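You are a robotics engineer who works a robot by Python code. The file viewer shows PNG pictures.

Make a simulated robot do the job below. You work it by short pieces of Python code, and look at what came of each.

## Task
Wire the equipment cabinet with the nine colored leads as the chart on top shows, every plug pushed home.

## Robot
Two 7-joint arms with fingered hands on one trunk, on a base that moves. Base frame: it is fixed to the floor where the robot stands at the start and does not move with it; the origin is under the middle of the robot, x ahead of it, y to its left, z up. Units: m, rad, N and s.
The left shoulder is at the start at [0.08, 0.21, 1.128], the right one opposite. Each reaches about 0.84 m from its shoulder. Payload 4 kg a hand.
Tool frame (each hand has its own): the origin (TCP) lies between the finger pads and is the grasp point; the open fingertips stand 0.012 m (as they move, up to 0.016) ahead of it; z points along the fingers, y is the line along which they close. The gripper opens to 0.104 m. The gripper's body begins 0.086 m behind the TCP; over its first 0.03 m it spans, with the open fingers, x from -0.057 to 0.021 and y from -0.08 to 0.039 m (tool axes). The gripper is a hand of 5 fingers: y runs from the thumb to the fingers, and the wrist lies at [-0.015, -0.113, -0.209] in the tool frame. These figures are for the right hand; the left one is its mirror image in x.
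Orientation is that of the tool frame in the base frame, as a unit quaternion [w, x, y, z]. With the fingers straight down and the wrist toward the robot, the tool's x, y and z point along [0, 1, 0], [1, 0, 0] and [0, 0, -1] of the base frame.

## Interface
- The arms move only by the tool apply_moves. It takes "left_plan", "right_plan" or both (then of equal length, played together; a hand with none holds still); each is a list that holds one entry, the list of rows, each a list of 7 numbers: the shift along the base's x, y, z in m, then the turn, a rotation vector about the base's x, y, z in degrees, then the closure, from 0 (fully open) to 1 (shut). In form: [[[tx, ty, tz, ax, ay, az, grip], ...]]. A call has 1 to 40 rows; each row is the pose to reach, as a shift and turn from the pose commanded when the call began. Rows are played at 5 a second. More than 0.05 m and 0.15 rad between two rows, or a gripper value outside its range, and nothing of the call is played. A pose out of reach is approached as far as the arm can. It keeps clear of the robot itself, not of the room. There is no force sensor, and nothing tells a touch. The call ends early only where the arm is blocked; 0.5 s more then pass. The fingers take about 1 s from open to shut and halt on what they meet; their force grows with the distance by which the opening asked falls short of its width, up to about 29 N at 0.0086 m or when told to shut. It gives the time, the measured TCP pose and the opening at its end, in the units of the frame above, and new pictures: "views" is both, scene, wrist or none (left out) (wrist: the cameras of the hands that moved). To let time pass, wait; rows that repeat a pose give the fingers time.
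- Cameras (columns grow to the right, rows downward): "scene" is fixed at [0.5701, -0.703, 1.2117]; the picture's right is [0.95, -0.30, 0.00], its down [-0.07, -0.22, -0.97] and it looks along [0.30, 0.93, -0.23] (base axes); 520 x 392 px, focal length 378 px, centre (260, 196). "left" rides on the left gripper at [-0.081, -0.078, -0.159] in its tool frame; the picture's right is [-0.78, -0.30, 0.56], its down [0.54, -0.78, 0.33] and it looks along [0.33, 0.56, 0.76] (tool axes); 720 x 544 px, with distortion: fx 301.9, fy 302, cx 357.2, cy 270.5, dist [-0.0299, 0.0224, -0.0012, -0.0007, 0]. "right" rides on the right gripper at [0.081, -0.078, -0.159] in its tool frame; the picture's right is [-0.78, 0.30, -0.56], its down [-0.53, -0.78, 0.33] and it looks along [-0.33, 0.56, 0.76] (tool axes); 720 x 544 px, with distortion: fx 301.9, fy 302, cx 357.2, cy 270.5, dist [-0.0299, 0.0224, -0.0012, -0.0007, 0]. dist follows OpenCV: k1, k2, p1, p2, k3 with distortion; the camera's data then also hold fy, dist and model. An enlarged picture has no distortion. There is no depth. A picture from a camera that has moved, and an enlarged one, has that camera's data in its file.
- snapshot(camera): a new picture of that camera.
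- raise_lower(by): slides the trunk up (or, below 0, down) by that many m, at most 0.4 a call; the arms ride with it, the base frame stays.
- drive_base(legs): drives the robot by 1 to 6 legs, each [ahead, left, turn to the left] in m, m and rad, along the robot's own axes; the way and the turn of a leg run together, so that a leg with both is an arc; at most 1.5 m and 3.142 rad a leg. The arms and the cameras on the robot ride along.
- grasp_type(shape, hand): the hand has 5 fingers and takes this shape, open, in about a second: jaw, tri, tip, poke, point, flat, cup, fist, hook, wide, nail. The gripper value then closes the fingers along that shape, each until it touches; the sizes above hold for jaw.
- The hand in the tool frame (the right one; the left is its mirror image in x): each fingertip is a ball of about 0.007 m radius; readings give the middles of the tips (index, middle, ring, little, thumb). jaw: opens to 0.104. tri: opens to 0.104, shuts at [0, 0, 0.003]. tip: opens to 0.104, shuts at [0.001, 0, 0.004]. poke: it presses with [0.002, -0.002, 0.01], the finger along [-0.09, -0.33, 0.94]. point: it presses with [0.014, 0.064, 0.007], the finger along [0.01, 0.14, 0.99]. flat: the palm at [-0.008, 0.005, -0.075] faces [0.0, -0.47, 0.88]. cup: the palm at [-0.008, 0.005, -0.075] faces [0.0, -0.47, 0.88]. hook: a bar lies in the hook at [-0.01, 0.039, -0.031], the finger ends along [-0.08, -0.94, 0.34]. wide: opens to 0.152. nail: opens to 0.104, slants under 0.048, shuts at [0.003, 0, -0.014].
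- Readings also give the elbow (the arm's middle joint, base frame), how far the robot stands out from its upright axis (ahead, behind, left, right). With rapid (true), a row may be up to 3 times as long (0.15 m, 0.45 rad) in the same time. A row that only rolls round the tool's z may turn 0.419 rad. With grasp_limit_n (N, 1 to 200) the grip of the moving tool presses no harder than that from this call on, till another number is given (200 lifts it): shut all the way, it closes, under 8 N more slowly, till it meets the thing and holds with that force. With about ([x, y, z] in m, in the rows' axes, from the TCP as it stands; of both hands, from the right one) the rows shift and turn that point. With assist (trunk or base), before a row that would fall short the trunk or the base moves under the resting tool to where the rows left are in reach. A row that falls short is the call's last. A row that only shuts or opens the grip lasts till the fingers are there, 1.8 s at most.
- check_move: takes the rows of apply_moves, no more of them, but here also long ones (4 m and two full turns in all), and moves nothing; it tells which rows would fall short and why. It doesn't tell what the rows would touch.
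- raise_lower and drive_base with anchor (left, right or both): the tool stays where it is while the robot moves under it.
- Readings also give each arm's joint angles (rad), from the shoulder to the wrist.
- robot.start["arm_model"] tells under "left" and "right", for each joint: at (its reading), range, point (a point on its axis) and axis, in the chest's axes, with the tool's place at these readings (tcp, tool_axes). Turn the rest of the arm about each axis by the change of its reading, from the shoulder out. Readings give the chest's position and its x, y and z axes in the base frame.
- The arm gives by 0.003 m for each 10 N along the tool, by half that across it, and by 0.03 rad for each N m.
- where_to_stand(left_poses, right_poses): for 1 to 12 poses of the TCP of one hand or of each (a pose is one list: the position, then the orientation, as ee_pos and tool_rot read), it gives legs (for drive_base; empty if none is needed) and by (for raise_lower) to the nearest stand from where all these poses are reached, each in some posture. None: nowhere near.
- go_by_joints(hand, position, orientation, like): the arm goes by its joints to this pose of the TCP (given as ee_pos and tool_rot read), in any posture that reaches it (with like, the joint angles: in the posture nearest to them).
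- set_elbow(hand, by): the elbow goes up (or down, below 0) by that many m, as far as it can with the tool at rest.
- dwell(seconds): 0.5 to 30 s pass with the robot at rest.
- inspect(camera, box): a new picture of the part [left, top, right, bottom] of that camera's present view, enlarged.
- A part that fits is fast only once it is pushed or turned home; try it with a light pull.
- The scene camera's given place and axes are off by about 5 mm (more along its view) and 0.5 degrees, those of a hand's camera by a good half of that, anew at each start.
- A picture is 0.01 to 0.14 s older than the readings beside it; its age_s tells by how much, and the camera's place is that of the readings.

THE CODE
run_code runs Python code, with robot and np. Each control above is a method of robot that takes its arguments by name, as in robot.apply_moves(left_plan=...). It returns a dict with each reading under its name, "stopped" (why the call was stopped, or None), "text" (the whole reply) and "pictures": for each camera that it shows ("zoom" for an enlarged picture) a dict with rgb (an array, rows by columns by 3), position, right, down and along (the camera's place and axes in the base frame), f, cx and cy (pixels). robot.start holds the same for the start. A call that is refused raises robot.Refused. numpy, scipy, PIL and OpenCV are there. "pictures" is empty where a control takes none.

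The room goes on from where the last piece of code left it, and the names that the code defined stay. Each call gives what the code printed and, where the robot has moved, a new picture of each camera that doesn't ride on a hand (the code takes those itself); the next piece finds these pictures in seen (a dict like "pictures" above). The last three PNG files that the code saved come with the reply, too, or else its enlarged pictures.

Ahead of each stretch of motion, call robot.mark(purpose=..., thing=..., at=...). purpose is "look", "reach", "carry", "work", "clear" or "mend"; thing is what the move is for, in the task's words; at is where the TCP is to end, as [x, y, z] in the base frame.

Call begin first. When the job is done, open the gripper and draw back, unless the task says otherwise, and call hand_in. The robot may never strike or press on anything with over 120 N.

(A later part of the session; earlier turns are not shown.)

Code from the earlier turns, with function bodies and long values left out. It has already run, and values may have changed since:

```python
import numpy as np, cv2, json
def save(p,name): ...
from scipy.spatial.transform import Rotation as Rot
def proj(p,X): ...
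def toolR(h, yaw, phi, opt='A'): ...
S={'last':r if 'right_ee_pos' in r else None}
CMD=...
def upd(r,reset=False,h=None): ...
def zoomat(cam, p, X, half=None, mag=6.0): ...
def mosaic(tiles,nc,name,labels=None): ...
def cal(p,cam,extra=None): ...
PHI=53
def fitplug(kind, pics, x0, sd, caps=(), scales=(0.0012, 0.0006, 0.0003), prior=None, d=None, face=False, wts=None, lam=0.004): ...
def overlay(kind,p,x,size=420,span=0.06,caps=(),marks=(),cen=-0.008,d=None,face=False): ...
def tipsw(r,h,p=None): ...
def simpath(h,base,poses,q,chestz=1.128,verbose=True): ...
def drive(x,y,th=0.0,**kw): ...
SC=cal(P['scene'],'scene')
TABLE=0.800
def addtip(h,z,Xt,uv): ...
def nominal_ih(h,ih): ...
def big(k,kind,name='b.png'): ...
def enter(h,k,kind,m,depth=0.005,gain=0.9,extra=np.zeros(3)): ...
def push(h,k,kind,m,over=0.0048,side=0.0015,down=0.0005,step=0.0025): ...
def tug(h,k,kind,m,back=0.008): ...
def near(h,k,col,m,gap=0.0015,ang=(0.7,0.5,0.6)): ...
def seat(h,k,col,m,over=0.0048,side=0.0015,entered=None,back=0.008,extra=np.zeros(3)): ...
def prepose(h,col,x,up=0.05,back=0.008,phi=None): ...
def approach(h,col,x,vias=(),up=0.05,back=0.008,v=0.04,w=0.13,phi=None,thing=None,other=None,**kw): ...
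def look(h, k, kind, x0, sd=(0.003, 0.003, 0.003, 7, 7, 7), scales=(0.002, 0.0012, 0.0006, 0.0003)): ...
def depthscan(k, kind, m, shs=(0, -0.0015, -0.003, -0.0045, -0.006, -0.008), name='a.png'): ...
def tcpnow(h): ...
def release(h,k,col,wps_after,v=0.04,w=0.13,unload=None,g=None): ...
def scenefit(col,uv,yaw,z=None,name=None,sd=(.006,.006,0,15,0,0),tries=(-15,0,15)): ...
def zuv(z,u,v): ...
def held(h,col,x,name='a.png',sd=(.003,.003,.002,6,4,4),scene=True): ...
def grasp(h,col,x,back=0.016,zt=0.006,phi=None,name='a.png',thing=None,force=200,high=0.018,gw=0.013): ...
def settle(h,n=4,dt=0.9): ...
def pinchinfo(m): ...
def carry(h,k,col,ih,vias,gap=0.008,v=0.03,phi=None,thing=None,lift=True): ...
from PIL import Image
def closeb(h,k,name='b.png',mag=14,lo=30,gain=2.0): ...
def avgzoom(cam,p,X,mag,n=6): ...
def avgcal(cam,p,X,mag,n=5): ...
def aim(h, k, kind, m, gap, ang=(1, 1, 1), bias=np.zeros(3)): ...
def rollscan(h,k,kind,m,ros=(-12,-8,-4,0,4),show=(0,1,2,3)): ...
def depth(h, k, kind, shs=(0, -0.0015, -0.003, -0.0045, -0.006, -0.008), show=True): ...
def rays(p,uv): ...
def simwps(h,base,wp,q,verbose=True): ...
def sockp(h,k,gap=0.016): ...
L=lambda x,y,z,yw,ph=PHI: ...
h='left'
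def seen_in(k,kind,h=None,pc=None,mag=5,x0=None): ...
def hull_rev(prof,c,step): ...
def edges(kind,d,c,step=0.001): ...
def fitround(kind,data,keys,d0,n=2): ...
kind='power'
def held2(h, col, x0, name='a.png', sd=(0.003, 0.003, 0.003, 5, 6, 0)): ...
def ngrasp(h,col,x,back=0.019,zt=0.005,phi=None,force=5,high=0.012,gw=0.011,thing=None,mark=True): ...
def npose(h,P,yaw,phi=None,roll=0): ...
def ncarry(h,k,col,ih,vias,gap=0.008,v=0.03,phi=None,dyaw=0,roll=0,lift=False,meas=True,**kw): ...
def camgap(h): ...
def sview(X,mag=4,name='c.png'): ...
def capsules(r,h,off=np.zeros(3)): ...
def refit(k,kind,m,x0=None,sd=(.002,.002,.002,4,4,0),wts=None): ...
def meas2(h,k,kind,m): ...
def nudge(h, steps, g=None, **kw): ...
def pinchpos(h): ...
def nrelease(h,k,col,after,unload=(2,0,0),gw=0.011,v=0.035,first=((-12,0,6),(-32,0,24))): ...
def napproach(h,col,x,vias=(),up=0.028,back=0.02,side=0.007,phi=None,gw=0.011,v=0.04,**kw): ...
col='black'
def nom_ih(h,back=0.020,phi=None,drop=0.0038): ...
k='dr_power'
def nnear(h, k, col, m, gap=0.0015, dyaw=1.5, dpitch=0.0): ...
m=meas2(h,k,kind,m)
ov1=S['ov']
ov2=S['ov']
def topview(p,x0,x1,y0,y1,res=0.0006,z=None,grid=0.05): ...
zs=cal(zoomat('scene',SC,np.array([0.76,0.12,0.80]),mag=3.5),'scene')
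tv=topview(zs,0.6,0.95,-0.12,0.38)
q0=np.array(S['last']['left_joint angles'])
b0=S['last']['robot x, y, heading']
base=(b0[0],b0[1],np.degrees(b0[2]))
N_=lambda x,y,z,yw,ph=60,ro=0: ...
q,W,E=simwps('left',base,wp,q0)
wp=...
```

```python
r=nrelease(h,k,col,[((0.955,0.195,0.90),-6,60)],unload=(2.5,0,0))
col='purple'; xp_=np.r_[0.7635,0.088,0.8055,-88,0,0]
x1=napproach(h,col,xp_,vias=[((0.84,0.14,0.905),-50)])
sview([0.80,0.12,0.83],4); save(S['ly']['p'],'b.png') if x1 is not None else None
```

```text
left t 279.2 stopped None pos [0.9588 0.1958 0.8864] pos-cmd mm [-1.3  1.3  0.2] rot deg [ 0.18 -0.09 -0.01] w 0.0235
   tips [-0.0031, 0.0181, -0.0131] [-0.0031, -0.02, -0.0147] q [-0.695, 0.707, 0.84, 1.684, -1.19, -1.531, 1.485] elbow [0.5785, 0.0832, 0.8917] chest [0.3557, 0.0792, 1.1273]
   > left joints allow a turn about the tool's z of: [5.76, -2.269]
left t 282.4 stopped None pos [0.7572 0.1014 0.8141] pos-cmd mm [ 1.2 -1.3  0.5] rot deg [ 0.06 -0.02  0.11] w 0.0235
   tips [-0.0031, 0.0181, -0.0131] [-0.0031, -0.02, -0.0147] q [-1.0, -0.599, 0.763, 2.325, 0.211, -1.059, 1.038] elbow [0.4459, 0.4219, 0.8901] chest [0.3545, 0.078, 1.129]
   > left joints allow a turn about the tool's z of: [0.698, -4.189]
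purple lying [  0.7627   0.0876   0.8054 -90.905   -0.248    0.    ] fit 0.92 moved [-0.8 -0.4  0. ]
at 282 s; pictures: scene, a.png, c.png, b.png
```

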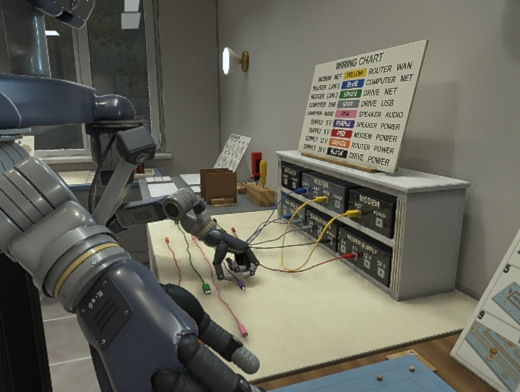

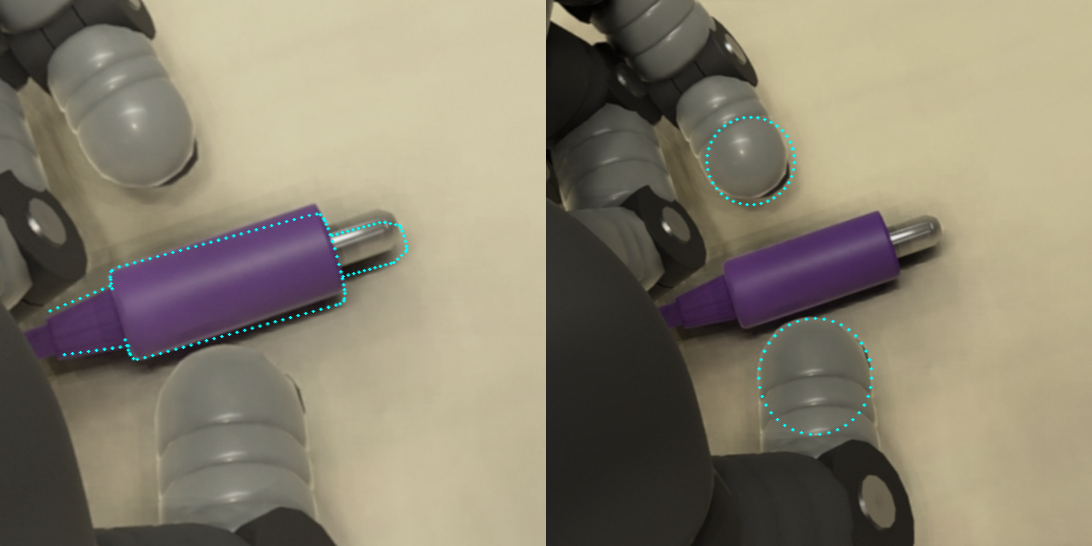

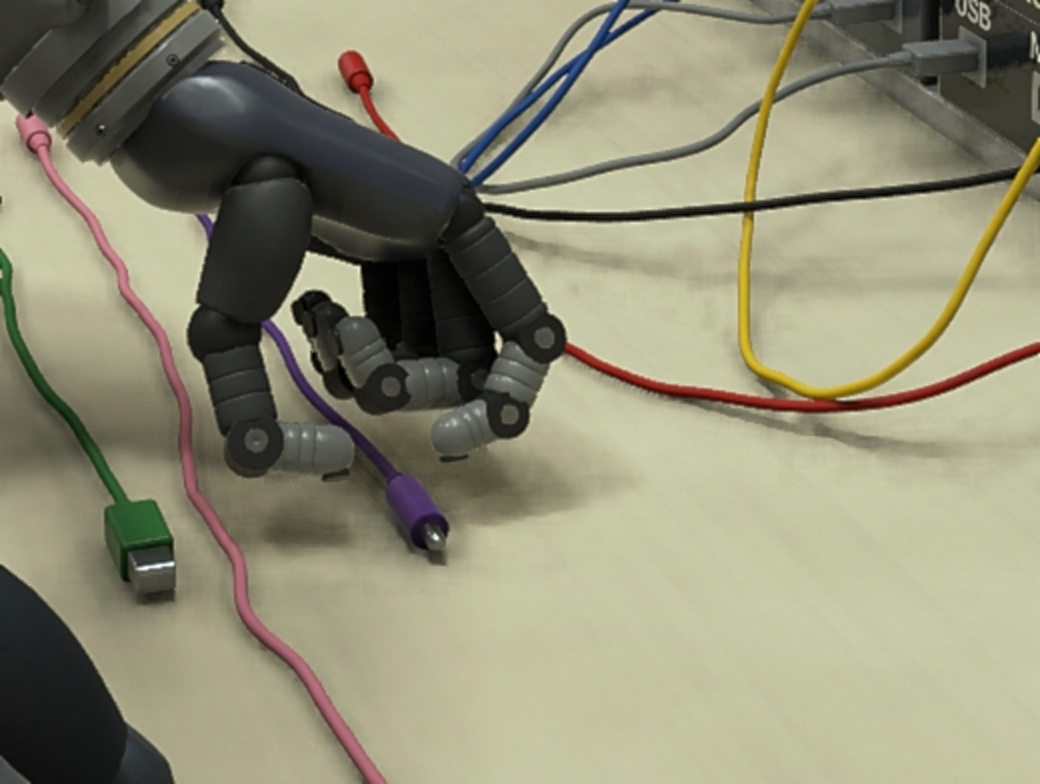

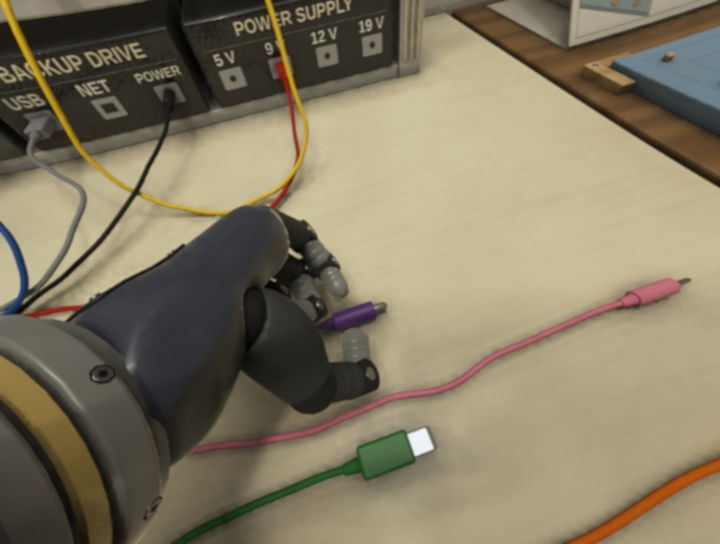

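```python
pc=cal(S['ly']['p'],h); offl=CMD[h]['p']-np.array(S['last'][h+'_ee_pos'])
def hz(X,mag=6):
    z=cal(zoomat(h,pc,np.array(X),mag=mag),h); z['position']=z['position']+offl; return z
zpk=hz([0.719,-0.086,0.805],7); zgr=hz([0.681,0.105,0.806],5); zpks=cal(zoomat('scene',SC,np.array([0.719,-0.086,0.805]),mag=6),'scene')
xq=np.r_[0.7633,0.0876,0.8055,-87.8,0,0]
r=ngrasp(h,col,xq,back=0.020,high=0.011); settle(h)
print([t.round(4) for t in tipsw(S['last'],h)]); sview(xq[:3]+[0,0.02,0.01],8,'b.png')
q0=np.array(r['left_joint angles'])
wp=[(CMD[h]['p'],CMD[h]['R']),N_(0.785,0.115,0.86,-70),N_(0.86,0.155,0.89,-30),N_(0.95,0.19,0.885,0,60,-4),N_(1.0,0.178,0.86,2,60,-8),N_(1.047,0.158,0.848,2.5,60,-8)]
q=q0
for i in range(len(wp)-1):
    seg=[(wp[i][0]*(1-t)+wp[i+1][0]*t,Rot.from_rotvec(t*Rot.from_matrix(wp[i+1][1]@wp[i][1].T).as_rotvec()).as_matrix()@wp[i][1]) for t in(0.33,0.67,1)]
    q,_,_=simpath('left',base,seg,q)
mosaic([cv2.resize(zpk['rgb'],(720,544)),cv2.resize(zpks['rgb'],(720,544))],2,'a.png')
```

```text
left t 284.2 stopped None pos [0.7608 0.1024 0.7945] pos-cmd mm [-1.9 -0.1  3.9] rot deg [-0.09 -0.18 -0.05] w 0.0155
   tips [-0.0033, 0.0126, -0.0136] [-0.0042, -0.015, -0.0159] q [-0.979, -0.613, 0.728, 2.265, 0.201, -0.977, 1.037] elbow [0.4409, 0.4243, 0.8896] chest [0.3524, 0.0785, 1.1282]
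   > left joints allow a turn about the tool's z of: [0.698, -1.047]
[array([0.7746, 0.1084, 0.8082]), array([0.747 , 0.1077, 0.8106])]
[0.771 0.105 0.809] err 0.0000 margin 0.27 [-0.76 -0.46  0.6   2.3   0.11 -1.11  0.98] elbow [0.421 0.379 0.867] rel [-0.04  0.3 ]
[0.779 0.108 0.828] err 0.0000 margin 0.23 [-0.67 -0.36  0.52  2.34 -0.01 -1.24  1.02] elbow [0.425 0.348 0.854] rel [-0.02  0.28]
[0.787 0.11  0.846] err 0.0000 margin 0.20 [-0.62 -0.25  0.45  2.37 -0.13 -1.37  1.07] elbow [0.437 0.321 0.842] rel [-0.    0.26]
[0.812 0.124 0.856] err 0.0000 margin 0.25 [-0.57 -0.11  0.37  2.32 -0.35 -1.51  1.21] elbow [0.461 0.286 0.832] rel [0.03 0.23]
[0.839 0.139 0.866] err 0.0000 margin 0.33 [-0.6   0.05  0.39  2.23 -0.56 -1.64  1.32] elbow [0.49  0.248 0.828] rel [0.07 0.2 ]
[0.864 0.152 0.876] err 0.0000 margin 0.32 [-0.83  0.25  0.66  2.12 -0.79 -1.69  1.36] elbow [0.508 0.191 0.834] rel [0.11 0.16]
[0.894 0.165 0.875] err 0.0000 margin 0.50 [-1.05  0.54  1.07  1.98 -1.03 -1.51  1.32] elbow [0.505 0.103 0.866] rel [0.14 0.07]
[0.925 0.177 0.873] err 0.0000 margin 0.70 [-1.02  0.84  1.26  1.81 -1.3  -1.31  1.38] elbow [0.523 0.031 0.925] rel [0.18 0.01]
[0.955 0.189 0.871] err 0.0000 margin 0.74 [-0.9   1.    1.3   1.63 -1.49 -1.26  1.55] elbow [0.559 0.007 0.963] rel [0.22 0.  ]
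[0.972 0.185 0.863] err 0.0000 margin 0.77 [-0.85  1.03  1.31  1.56 -1.5  -1.24  1.59] elbow [0.573 0.006 0.97 ] rel [0.23 0.  ]
[0.989 0.18  0.855] err 0.0000 margin 0.78 [-0.79  1.05  1.3   1.47 -1.49 -1.23  1.63] elbow [0.587 0.009 0.973] rel [0.24 0.01]
[1.005 0.176 0.846] err 0.0000 margin 0.78 [-0.73  1.05  1.28  1.39 -1.48 -1.22  1.68] elbow [0.602 0.014 0.975] rel [0.26 0.02]
[1.021 0.17  0.842] err 0.0000 margin 0.78 [-0.68  1.06  1.24  1.3  -1.49 -1.23  1.73] elbow [0.614 0.019 0.976] rel [0.27 0.03]
[1.037 0.163 0.838] err 0.0000 margin 0.77 [-0.63  1.07  1.21  1.21 -1.5  -1.23  1.78] elbow [0.627 0.025 0.978] rel [0.28 0.04]
[1.052 0.156 0.834] err 0.0000 margin 0.77 [-0.58  1.08  1.17  1.11 -1.5  -1.24  1.84] elbow [0.64  0.032 0.98 ] rel [0.29 0.05]
at 285 s; pictures: scene, b.png, a.png
```

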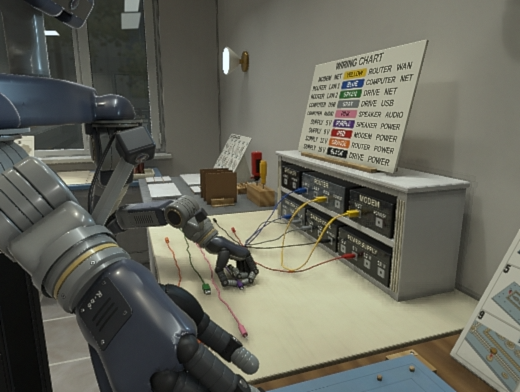

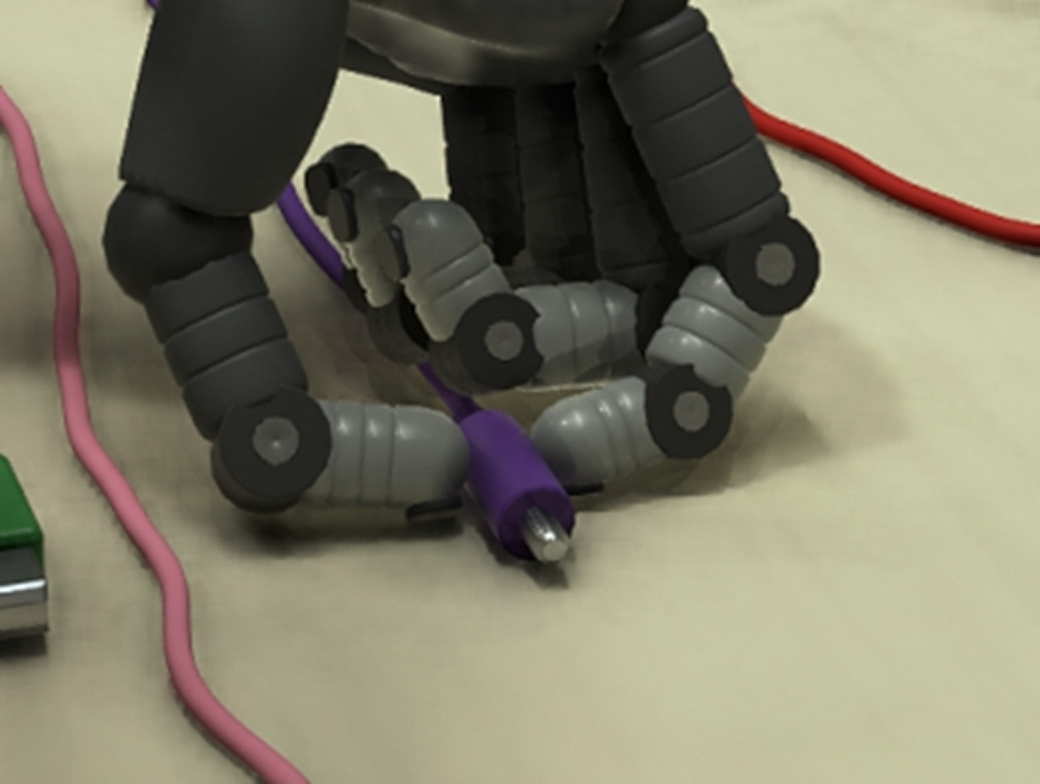

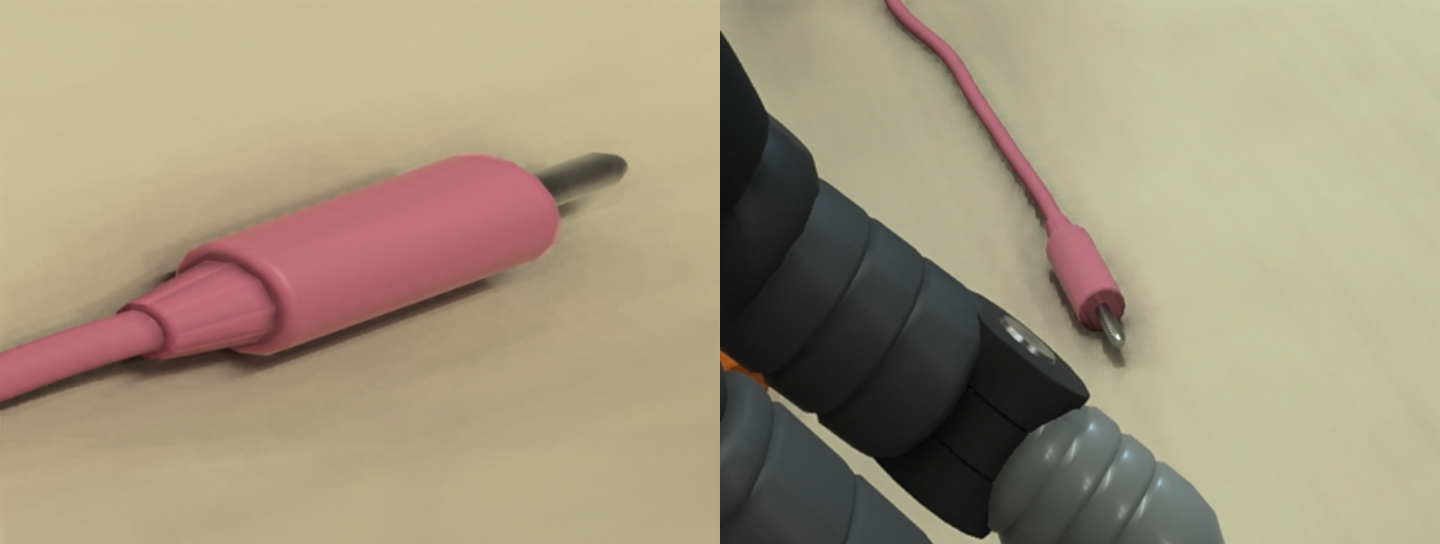

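```python
IH=nom_ih(h,0.0195); k='5v'
m=ncarry(h,k,col,IH,[((0.785,0.115,0.87),-70),((0.86,0.155,0.905),-30),((0.95,0.188,0.89),0,60,-4),((0.998,0.176,0.86),2,60,-8)],gap=0.009,roll=-8,lift=True,grasp_limit_n=20)
save(S['m']['p'],'b.png'); sview([0.97,0.15,0.9],3.5)
```

```text
left t 289.0 stopped None pos [1.032  0.1539 0.8347] pos-cmd mm [-0.8 -0.2  1.1] rot deg [ 0.06 -0.28  0.17] w 0.0063
   tips [-0.004, 0.009, -0.0136] [-0.0038, -0.0123, -0.0165] q [-0.513, 0.871, 0.801, 1.218, -1.192, -1.461, 1.861] elbow [0.6327, 0.0757, 0.9248] chest [0.3555, 0.077, 1.1279]
   > left joints allow a turn about the tool's z of: [5.411, -1.745]
reg 0.77 shift [1.1 0.4 0.4] fit 2.01 tip-socket mm: in -8.4 right 0.2 up 5.8 | shoulder in -17.6 | yaw 2.5 pitch 7.5 roll -7.9 | vs expected [ 1.8 -0.2  4.3]
  pinch in plug axes [-20.    0.1   3.5]
  camera centre 41.6 mm from the face, y 0.096 z 1.021
at 289 s; pictures: scene, a.png, b.png, c.png
```

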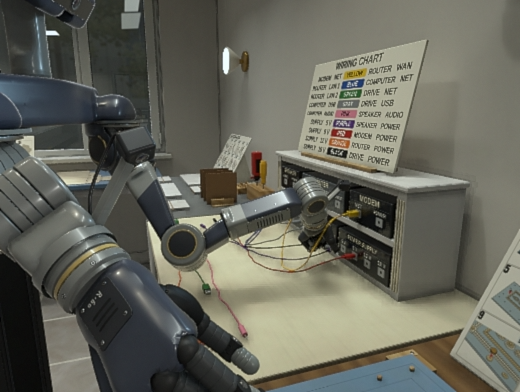

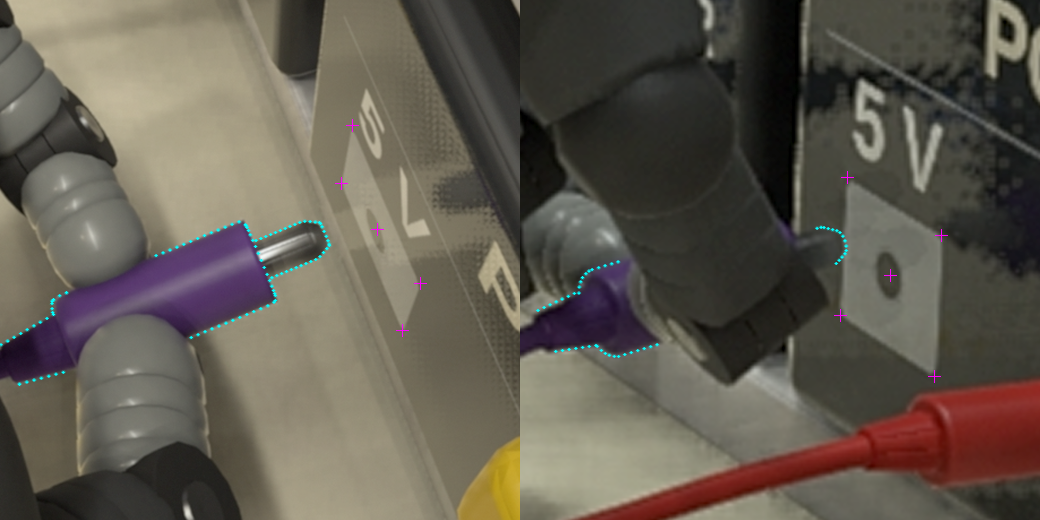

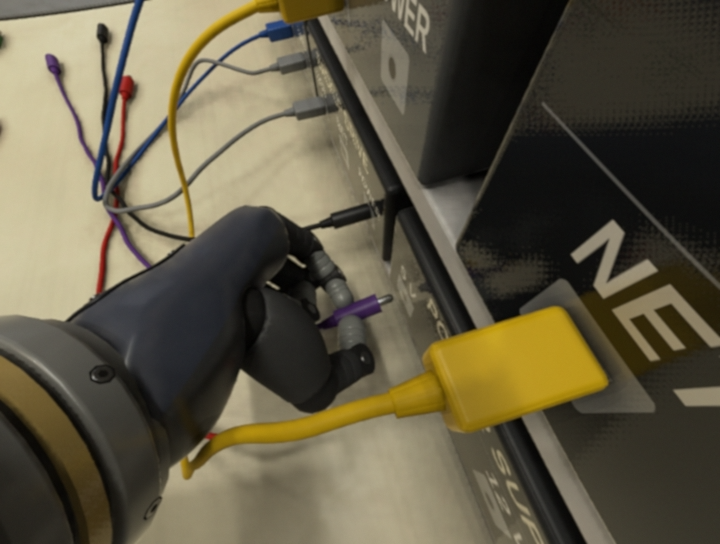

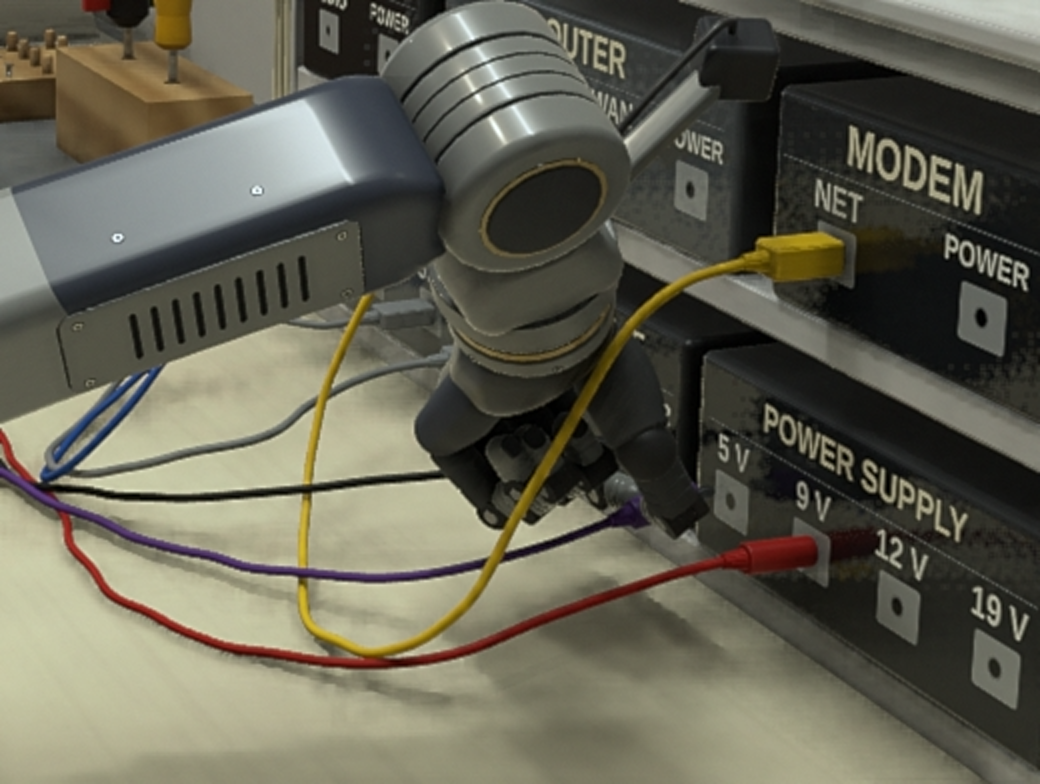

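```python
m=nnear(h,k,col,m,gap=0.002,dpitch=-0.7,dyaw=2)
```

```text
near dT mm [ 6.2  0.7 -5.5] turn [-0.   0.7 -0.4]
left t 289.9 stopped None pos [1.0381 0.1554 0.8281] pos-cmd mm [-0.6  0.7 -0.4] rot deg [-0.18 -0.07  0.06] w 0.0063
   tips [-0.004, 0.009, -0.0136] [-0.0038, -0.0123, -0.0165] q [-0.492, 0.88, 0.803, 1.185, -1.185, -1.447, 1.854] elbow [0.6383, 0.0762, 0.9249] chest [0.3555, 0.077, 1.1279]
   > left joints allow a turn about the tool's z of: [5.061, -1.571]
reg 0.61 shift [-0.2  2.   0.6] fit 1.99 tip-socket mm: in -2.7 right -1.6 up -1.3 | shoulder in -11.9 | yaw 1.3 pitch 6.7 roll -8.1 | vs expected [ 0.1 -0.1 -0.4]
  pinch in plug axes [-20.    0.1   4. ]
  camera centre 33.8 mm from the face, y 0.099 z 1.015
at 290 s; pictures: scene, a.png, b.png
```

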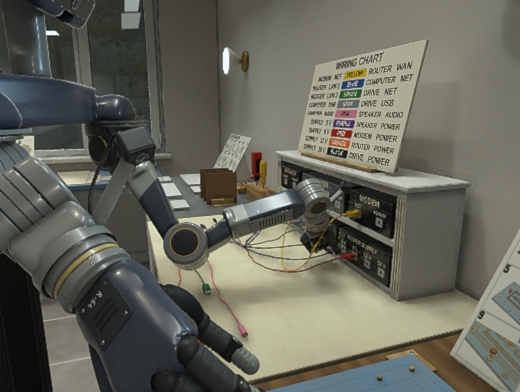

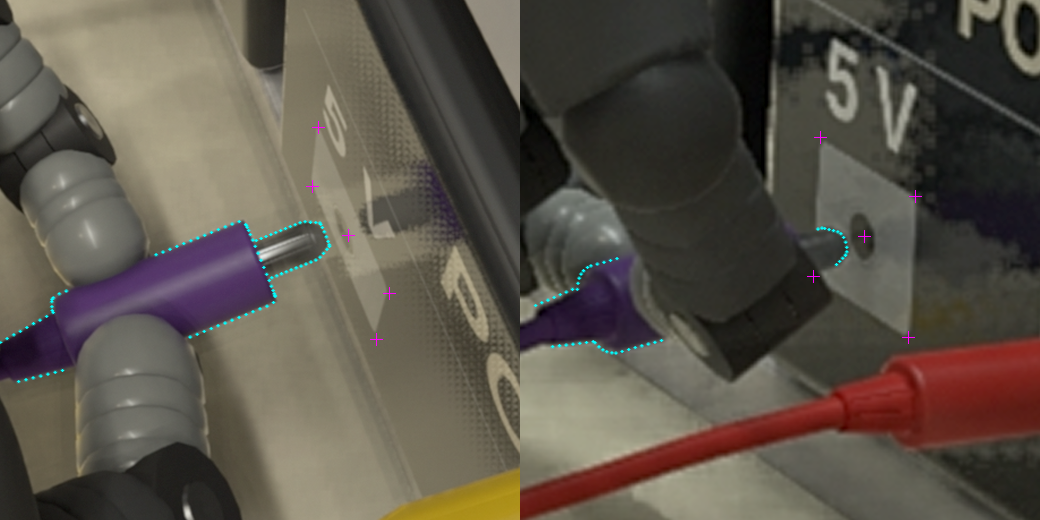

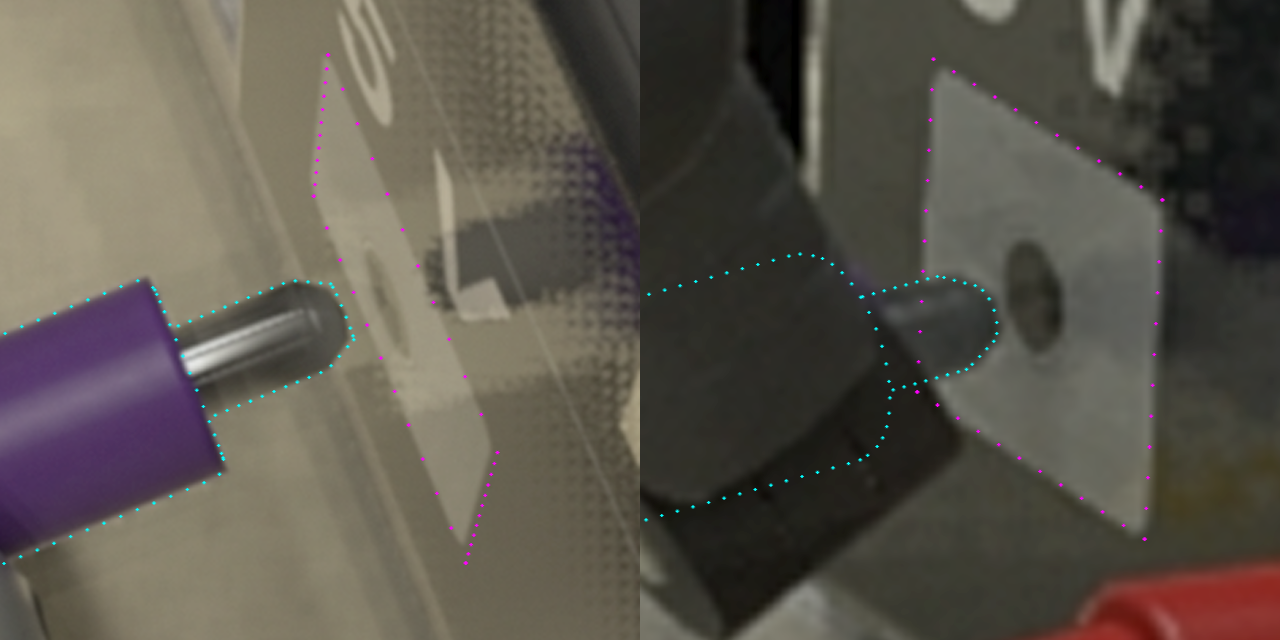

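```python
r=nudge(h,[(0.8,1.4,1.2,0),(2.2,1.5,1.2,0),(4.2,1.6,1.5,0.4),(6.7,2.2,2.6,1.2)])
m=meas2(h,k,kind,m)
```

```text
left t 291.2 stopped None pos [1.0446 0.1537 0.8312] pos-cmd mm [-1.1  0.9  0. ] rot deg [0.15 0.08 0.12] w 0.0068
   tips [-0.0039, 0.0098, -0.0136] [-0.0038, -0.0123, -0.0165] q [-0.48, 0.888, 0.792, 1.161, -1.194, -1.431, 1.876] elbow [0.642, 0.0784, 0.9236] chest [0.3553, 0.0779, 1.128]
   > left joints allow a turn about the tool's z of: [5.061, -1.571]
reg 0.60 shift [0.4 0.1 0.1] fit 2.12 tip-socket mm: in 2.6 right 0.0 up 1.1 | shoulder in -6.6 | yaw 2.0 pitch 5.6 roll -7.8 | vs expected [-0.7  0.4 -0.7]
  pinch in plug axes [-19.5   0.2   3.8]
  camera centre 31.0 mm from the face, y 0.096 z 1.018
at 291 s; pictures: scene, a.png, b.png
```

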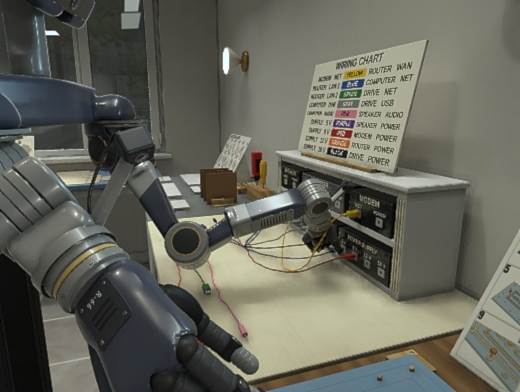

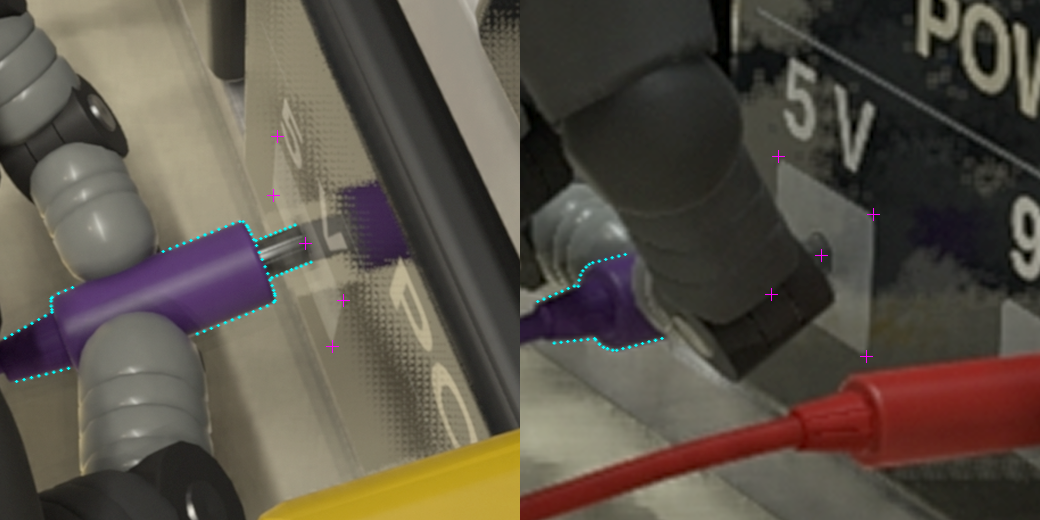

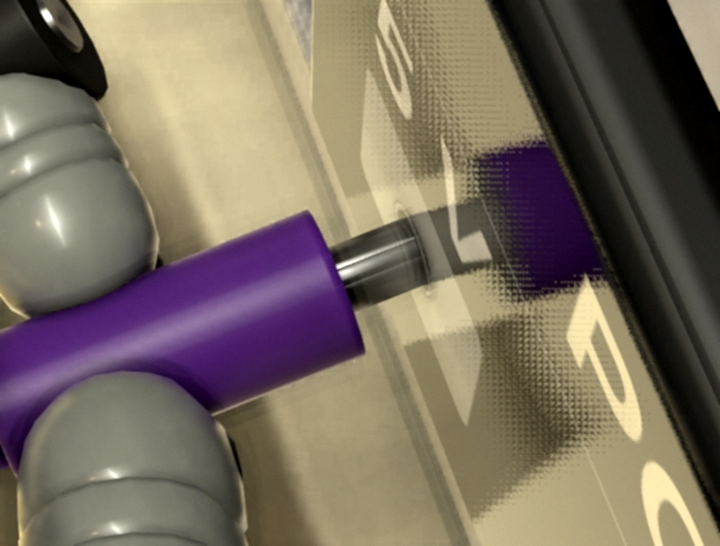

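```python
r=nudge(h,[(2,0.3,1.2,0.7),(4.5,0.9,2.3,1.5),(7,1.7,3.1,2.2),(9.5,2.4,3.7,2.8),(12,3.0,4.2,3.3),(14.5,3.6,4.5,3.6)])
m=meas2(h,k,kind,m)
```

```text
left t 292.7 stopped None pos [1.0568 0.1544 0.8355] pos-cmd mm [-4.4  4.6 -0.5] rot deg [-0.28  0.36  0.61] w 0.0068
   tips [-0.0028, 0.0101, -0.0136] [-0.0016, -0.0111, -0.0159] q [-0.468, 0.888, 0.778, 1.138, -1.199, -1.386, 1.929] elbow [0.6422, 0.0772, 0.9294] chest [0.3531, 0.0789, 1.1281]
   > left joints allow a turn about the tool's z of: [5.236, -1.571]
reg 0.42 shift [-0.4  0.4  0.1] fit 1.72 tip-socket mm: in 8.2 right -1.4 up -1.6 | shoulder in -1.1 | yaw 3.2 pitch -3.7 roll -8.3 | vs expected [-5.3  0.9 -6.4]
  pinch in plug axes [-16.2  -0.3   4.9]
  camera centre 29.5 mm from the face, y 0.097 z 1.021
at 293 s; pictures: scene, a.png, b.png
```

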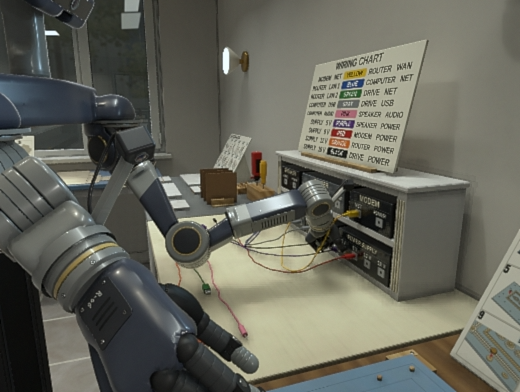

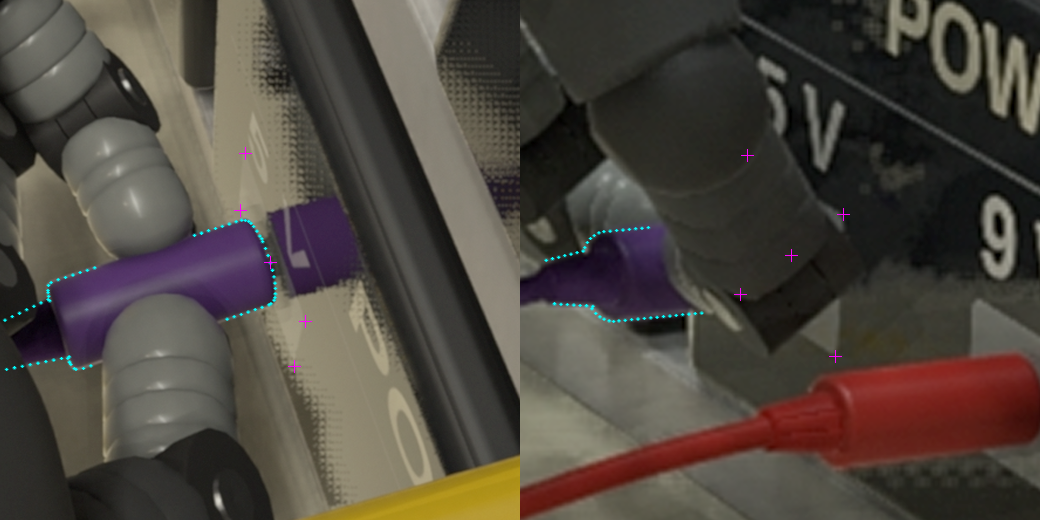

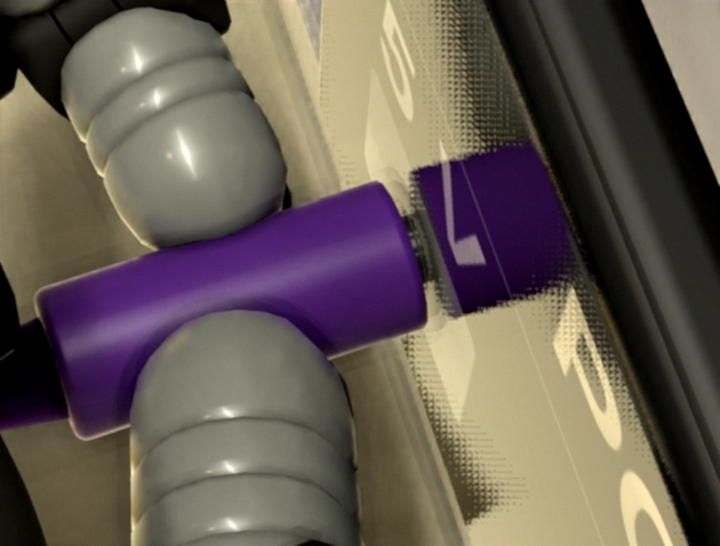

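```python
r=nudge(h,[(0.5,-0.3,-1.0),(1.8,-0.1,-1.4),(3.0,0.3,-1.4)])
m=meas2(h,k,kind,m)
```

```text
left t 293.6 stopped None pos [1.0584 0.1555 0.8342] pos-cmd mm [-5.8  5.8 -0.4] rot deg [-0.2   0.37  0.75] w 0.0067
   tips [-0.0029, 0.0102, -0.0126] [-0.0014, -0.0105, -0.0158] q [-0.457, 0.894, 0.775, 1.122, -1.201, -1.381, 1.936] elbow [0.6447, 0.0795, 0.9292] chest [0.3526, 0.08, 1.1277]
   > left joints allow a turn about the tool's z of: [5.236, -1.571]
REGISTRATION FAILED
reg 0.34 shift [-0.4  0.4  0.1] fit 1.65 tip-socket mm: in 10.0 right 0.0 up -1.0 | shoulder in 0.8 | yaw 1.2 pitch -1.8 roll -8.2 | vs expected [-0.7 -0.7  1.7]
  pinch in plug axes [-14.9   0.    3.3]
  camera centre 26.9 mm from the face, y 0.097 z 1.020
at 294 s; pictures: scene, a.png, b.png
```

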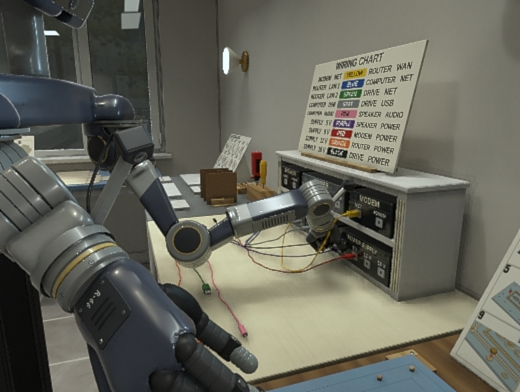

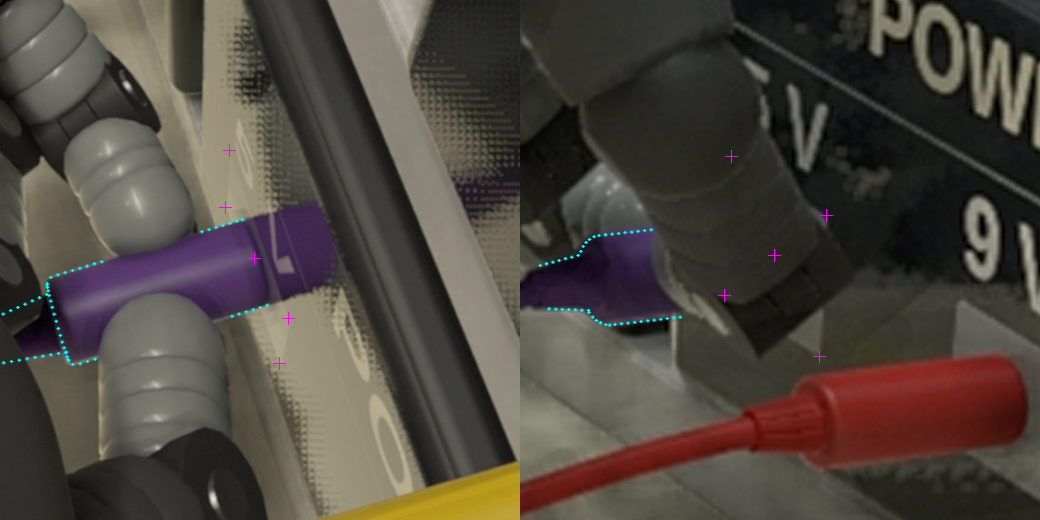

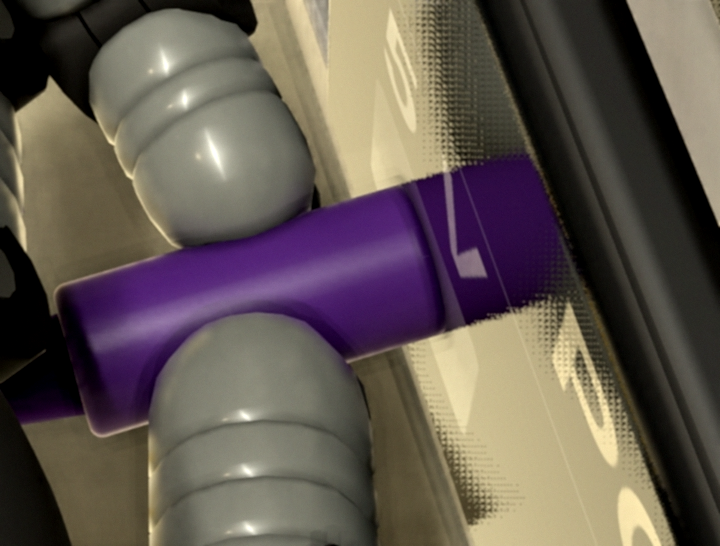

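```python
r=nudge(h,[(-3,-1.9,-0.4),(-6,-3.8,-0.8),(-8.5,-5.4,-1.1)])
m=meas2(h,k,kind,m)
x0=np.r_[0.6815,0.093,0.8059,-88,0,0]
xa,sc=fitplug('net',[zgr],x0,(.004,.004,0,5,0,0),scales=(0.002,0.001,0.0005,0.0003)); print(xa,sc)
xgr=scenefit('green',proj(SC,np.array([0.680,0.108,0.806]))[0],-88,tries=(-4,0,4))
mosaic([overlay('net',zgr,xa,size=500,span=0.08),cv2.resize(S['ov'],(500,500))],2,'c.png')
```

```text
left t 294.4 stopped None pos [1.0579 0.1549 0.8341] pos-cmd mm [2.4 0.2 0.6] rot deg [-0.22  0.07  0.05] w 0.0061
   tips [-0.0029, 0.0104, -0.0128] [-0.0019, -0.0113, -0.0161] q [-0.483, 0.885, 0.805, 1.161, -1.206, -1.365, 1.913] elbow [0.6406, 0.0757, 0.9284] chest [0.3559, 0.078, 1.1268]
   > left joints allow a turn about the tool's z of: [5.411, -1.745]
reg 0.56 shift [ 0.9 -0.5 -0. ] fit 1.67 tip-socket mm: in 10.2 right -0.2 up -0.6 | shoulder in 0.9 | yaw 0.7 pitch -0.6 roll -8.2 | vs expected [ 1.   0.  -0.2]
  pinch in plug axes [-15.9  -0.2   4. ]
  camera centre 29.9 mm from the face, y 0.097 z 1.020
[  0.6815   0.0925   0.8059 -87.1162   0.       0.    ] 1.141910435315877
green [  0.6809   0.0921   0.8059 -88.0589   0.       0.    ] 0.83
at 294 s; pictures: scene, a.png, b.png, c.png
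```

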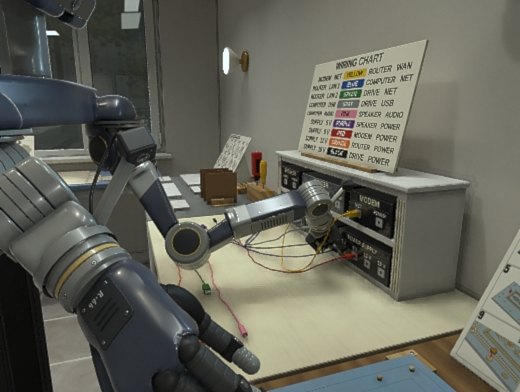

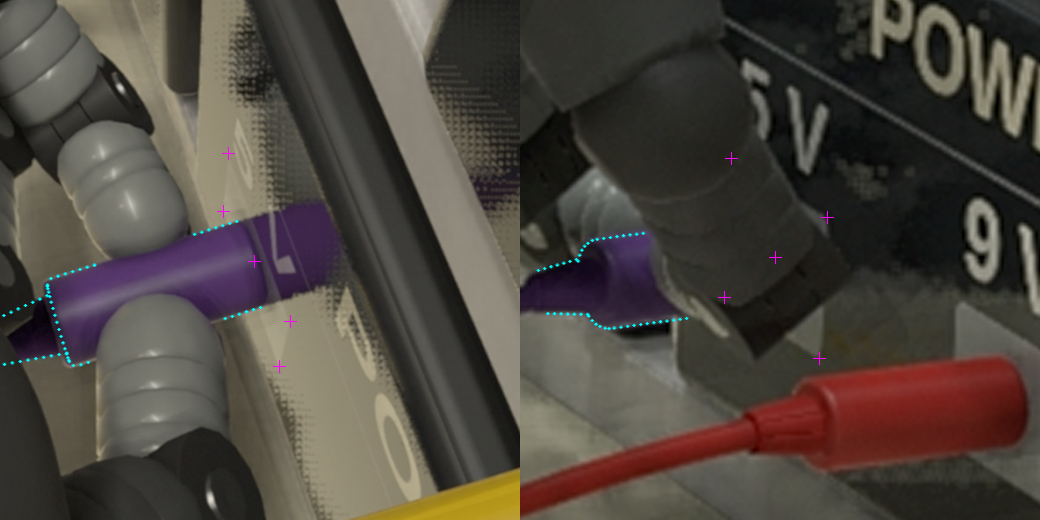

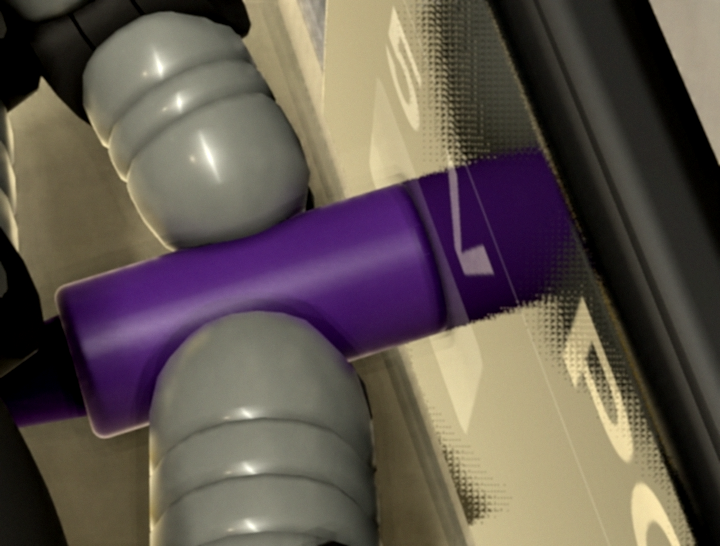

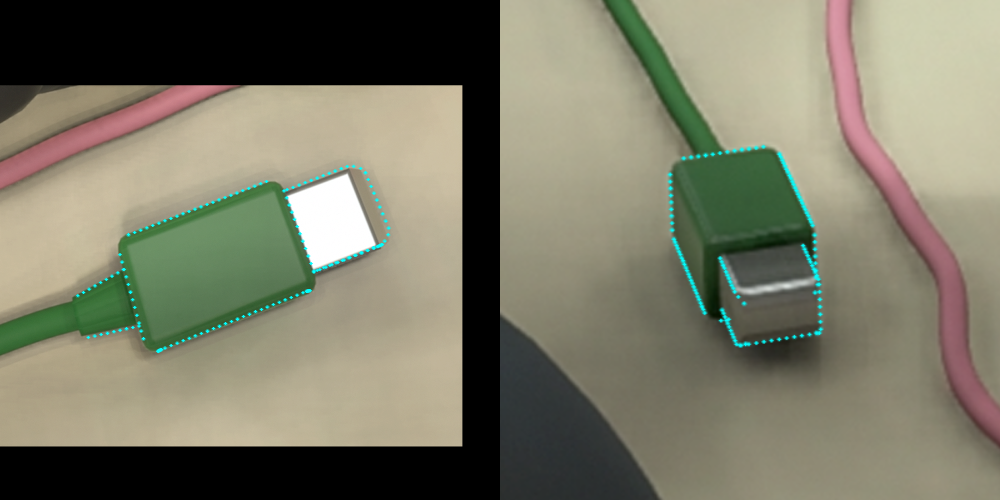

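```python
r=nrelease(h,k,col,[((0.96,0.182,0.905),-3,58,-4),((0.885,0.165,0.94),-25,55)],unload=(2.5,0,0))
col='green'; kind='net'; xgr=np.r_[0.6812,0.0923,0.8059,-87.5,0,0]
robot.mark(purpose='reach',thing='green lead plug',at=[0.68,0.109,0.808])
r=drive(0.272,0.10,np.radians(-19.8))
r=robot.grasp_type(shape='tip',hand=h); upd(r); CMD[h]['g']=0
print(r['left_ee_pos'],r['left_elbow'])
x1=approach(h,col,xgr,vias=[((0.71,0.125,0.885),toolR(h,-72,PHI))],up=0.025,back=0.002,sd=(.003,.003,0,4,1,1))
sview([0.72,0.12,0.83],4)
```

```text
left t 296.9 stopped None pos [0.8898 0.1618 0.927 ] pos-cmd mm [-0.9 -0.6  0.3] rot deg [ 0.16 -0.09  0.22] w 0.0234
   tips [-0.0016, 0.0187, -0.0142] [-0.0018, -0.019, -0.0154] q [-0.887, 0.501, 0.805, 2.108, -0.958, -1.62, 1.234] elbow [0.5296, 0.1188, 0.8564] chest [0.3551, 0.077, 1.1286]
   > left joints allow a turn about the tool's z of: [5.76, -3.142]
base [0.2728, 0.101, -0.347] None
[0.8124, 0.183, 0.9271] [0.4504, 0.14, 0.8582]
left t 301.9 stopped None pos [0.667  0.1094 0.8306] pos-cmd mm [-0.4 -0.3  0.1] rot deg [-0.2   0.02 -0.12] w 0.0265
   tips [0.0006, 0.0208, 0.0037] [-0.0002, -0.0214, 0.0039] q [-0.915, -0.66, 0.696, 2.367, 0.276, -0.937, 1.079] elbow [0.3449, 0.4537, 0.9026] chest [0.2748, 0.0972, 1.128]
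   > left joints allow a turn about the tool's z of: [0.698, -0.873]
green lying [  0.6811   0.0925   0.8059 -89.5628  -0.2733  -1.0374] fit 0.88 moved [-0.1  0.2  0. ]
at 302 s; pictures: scene, a.png, c.png
```

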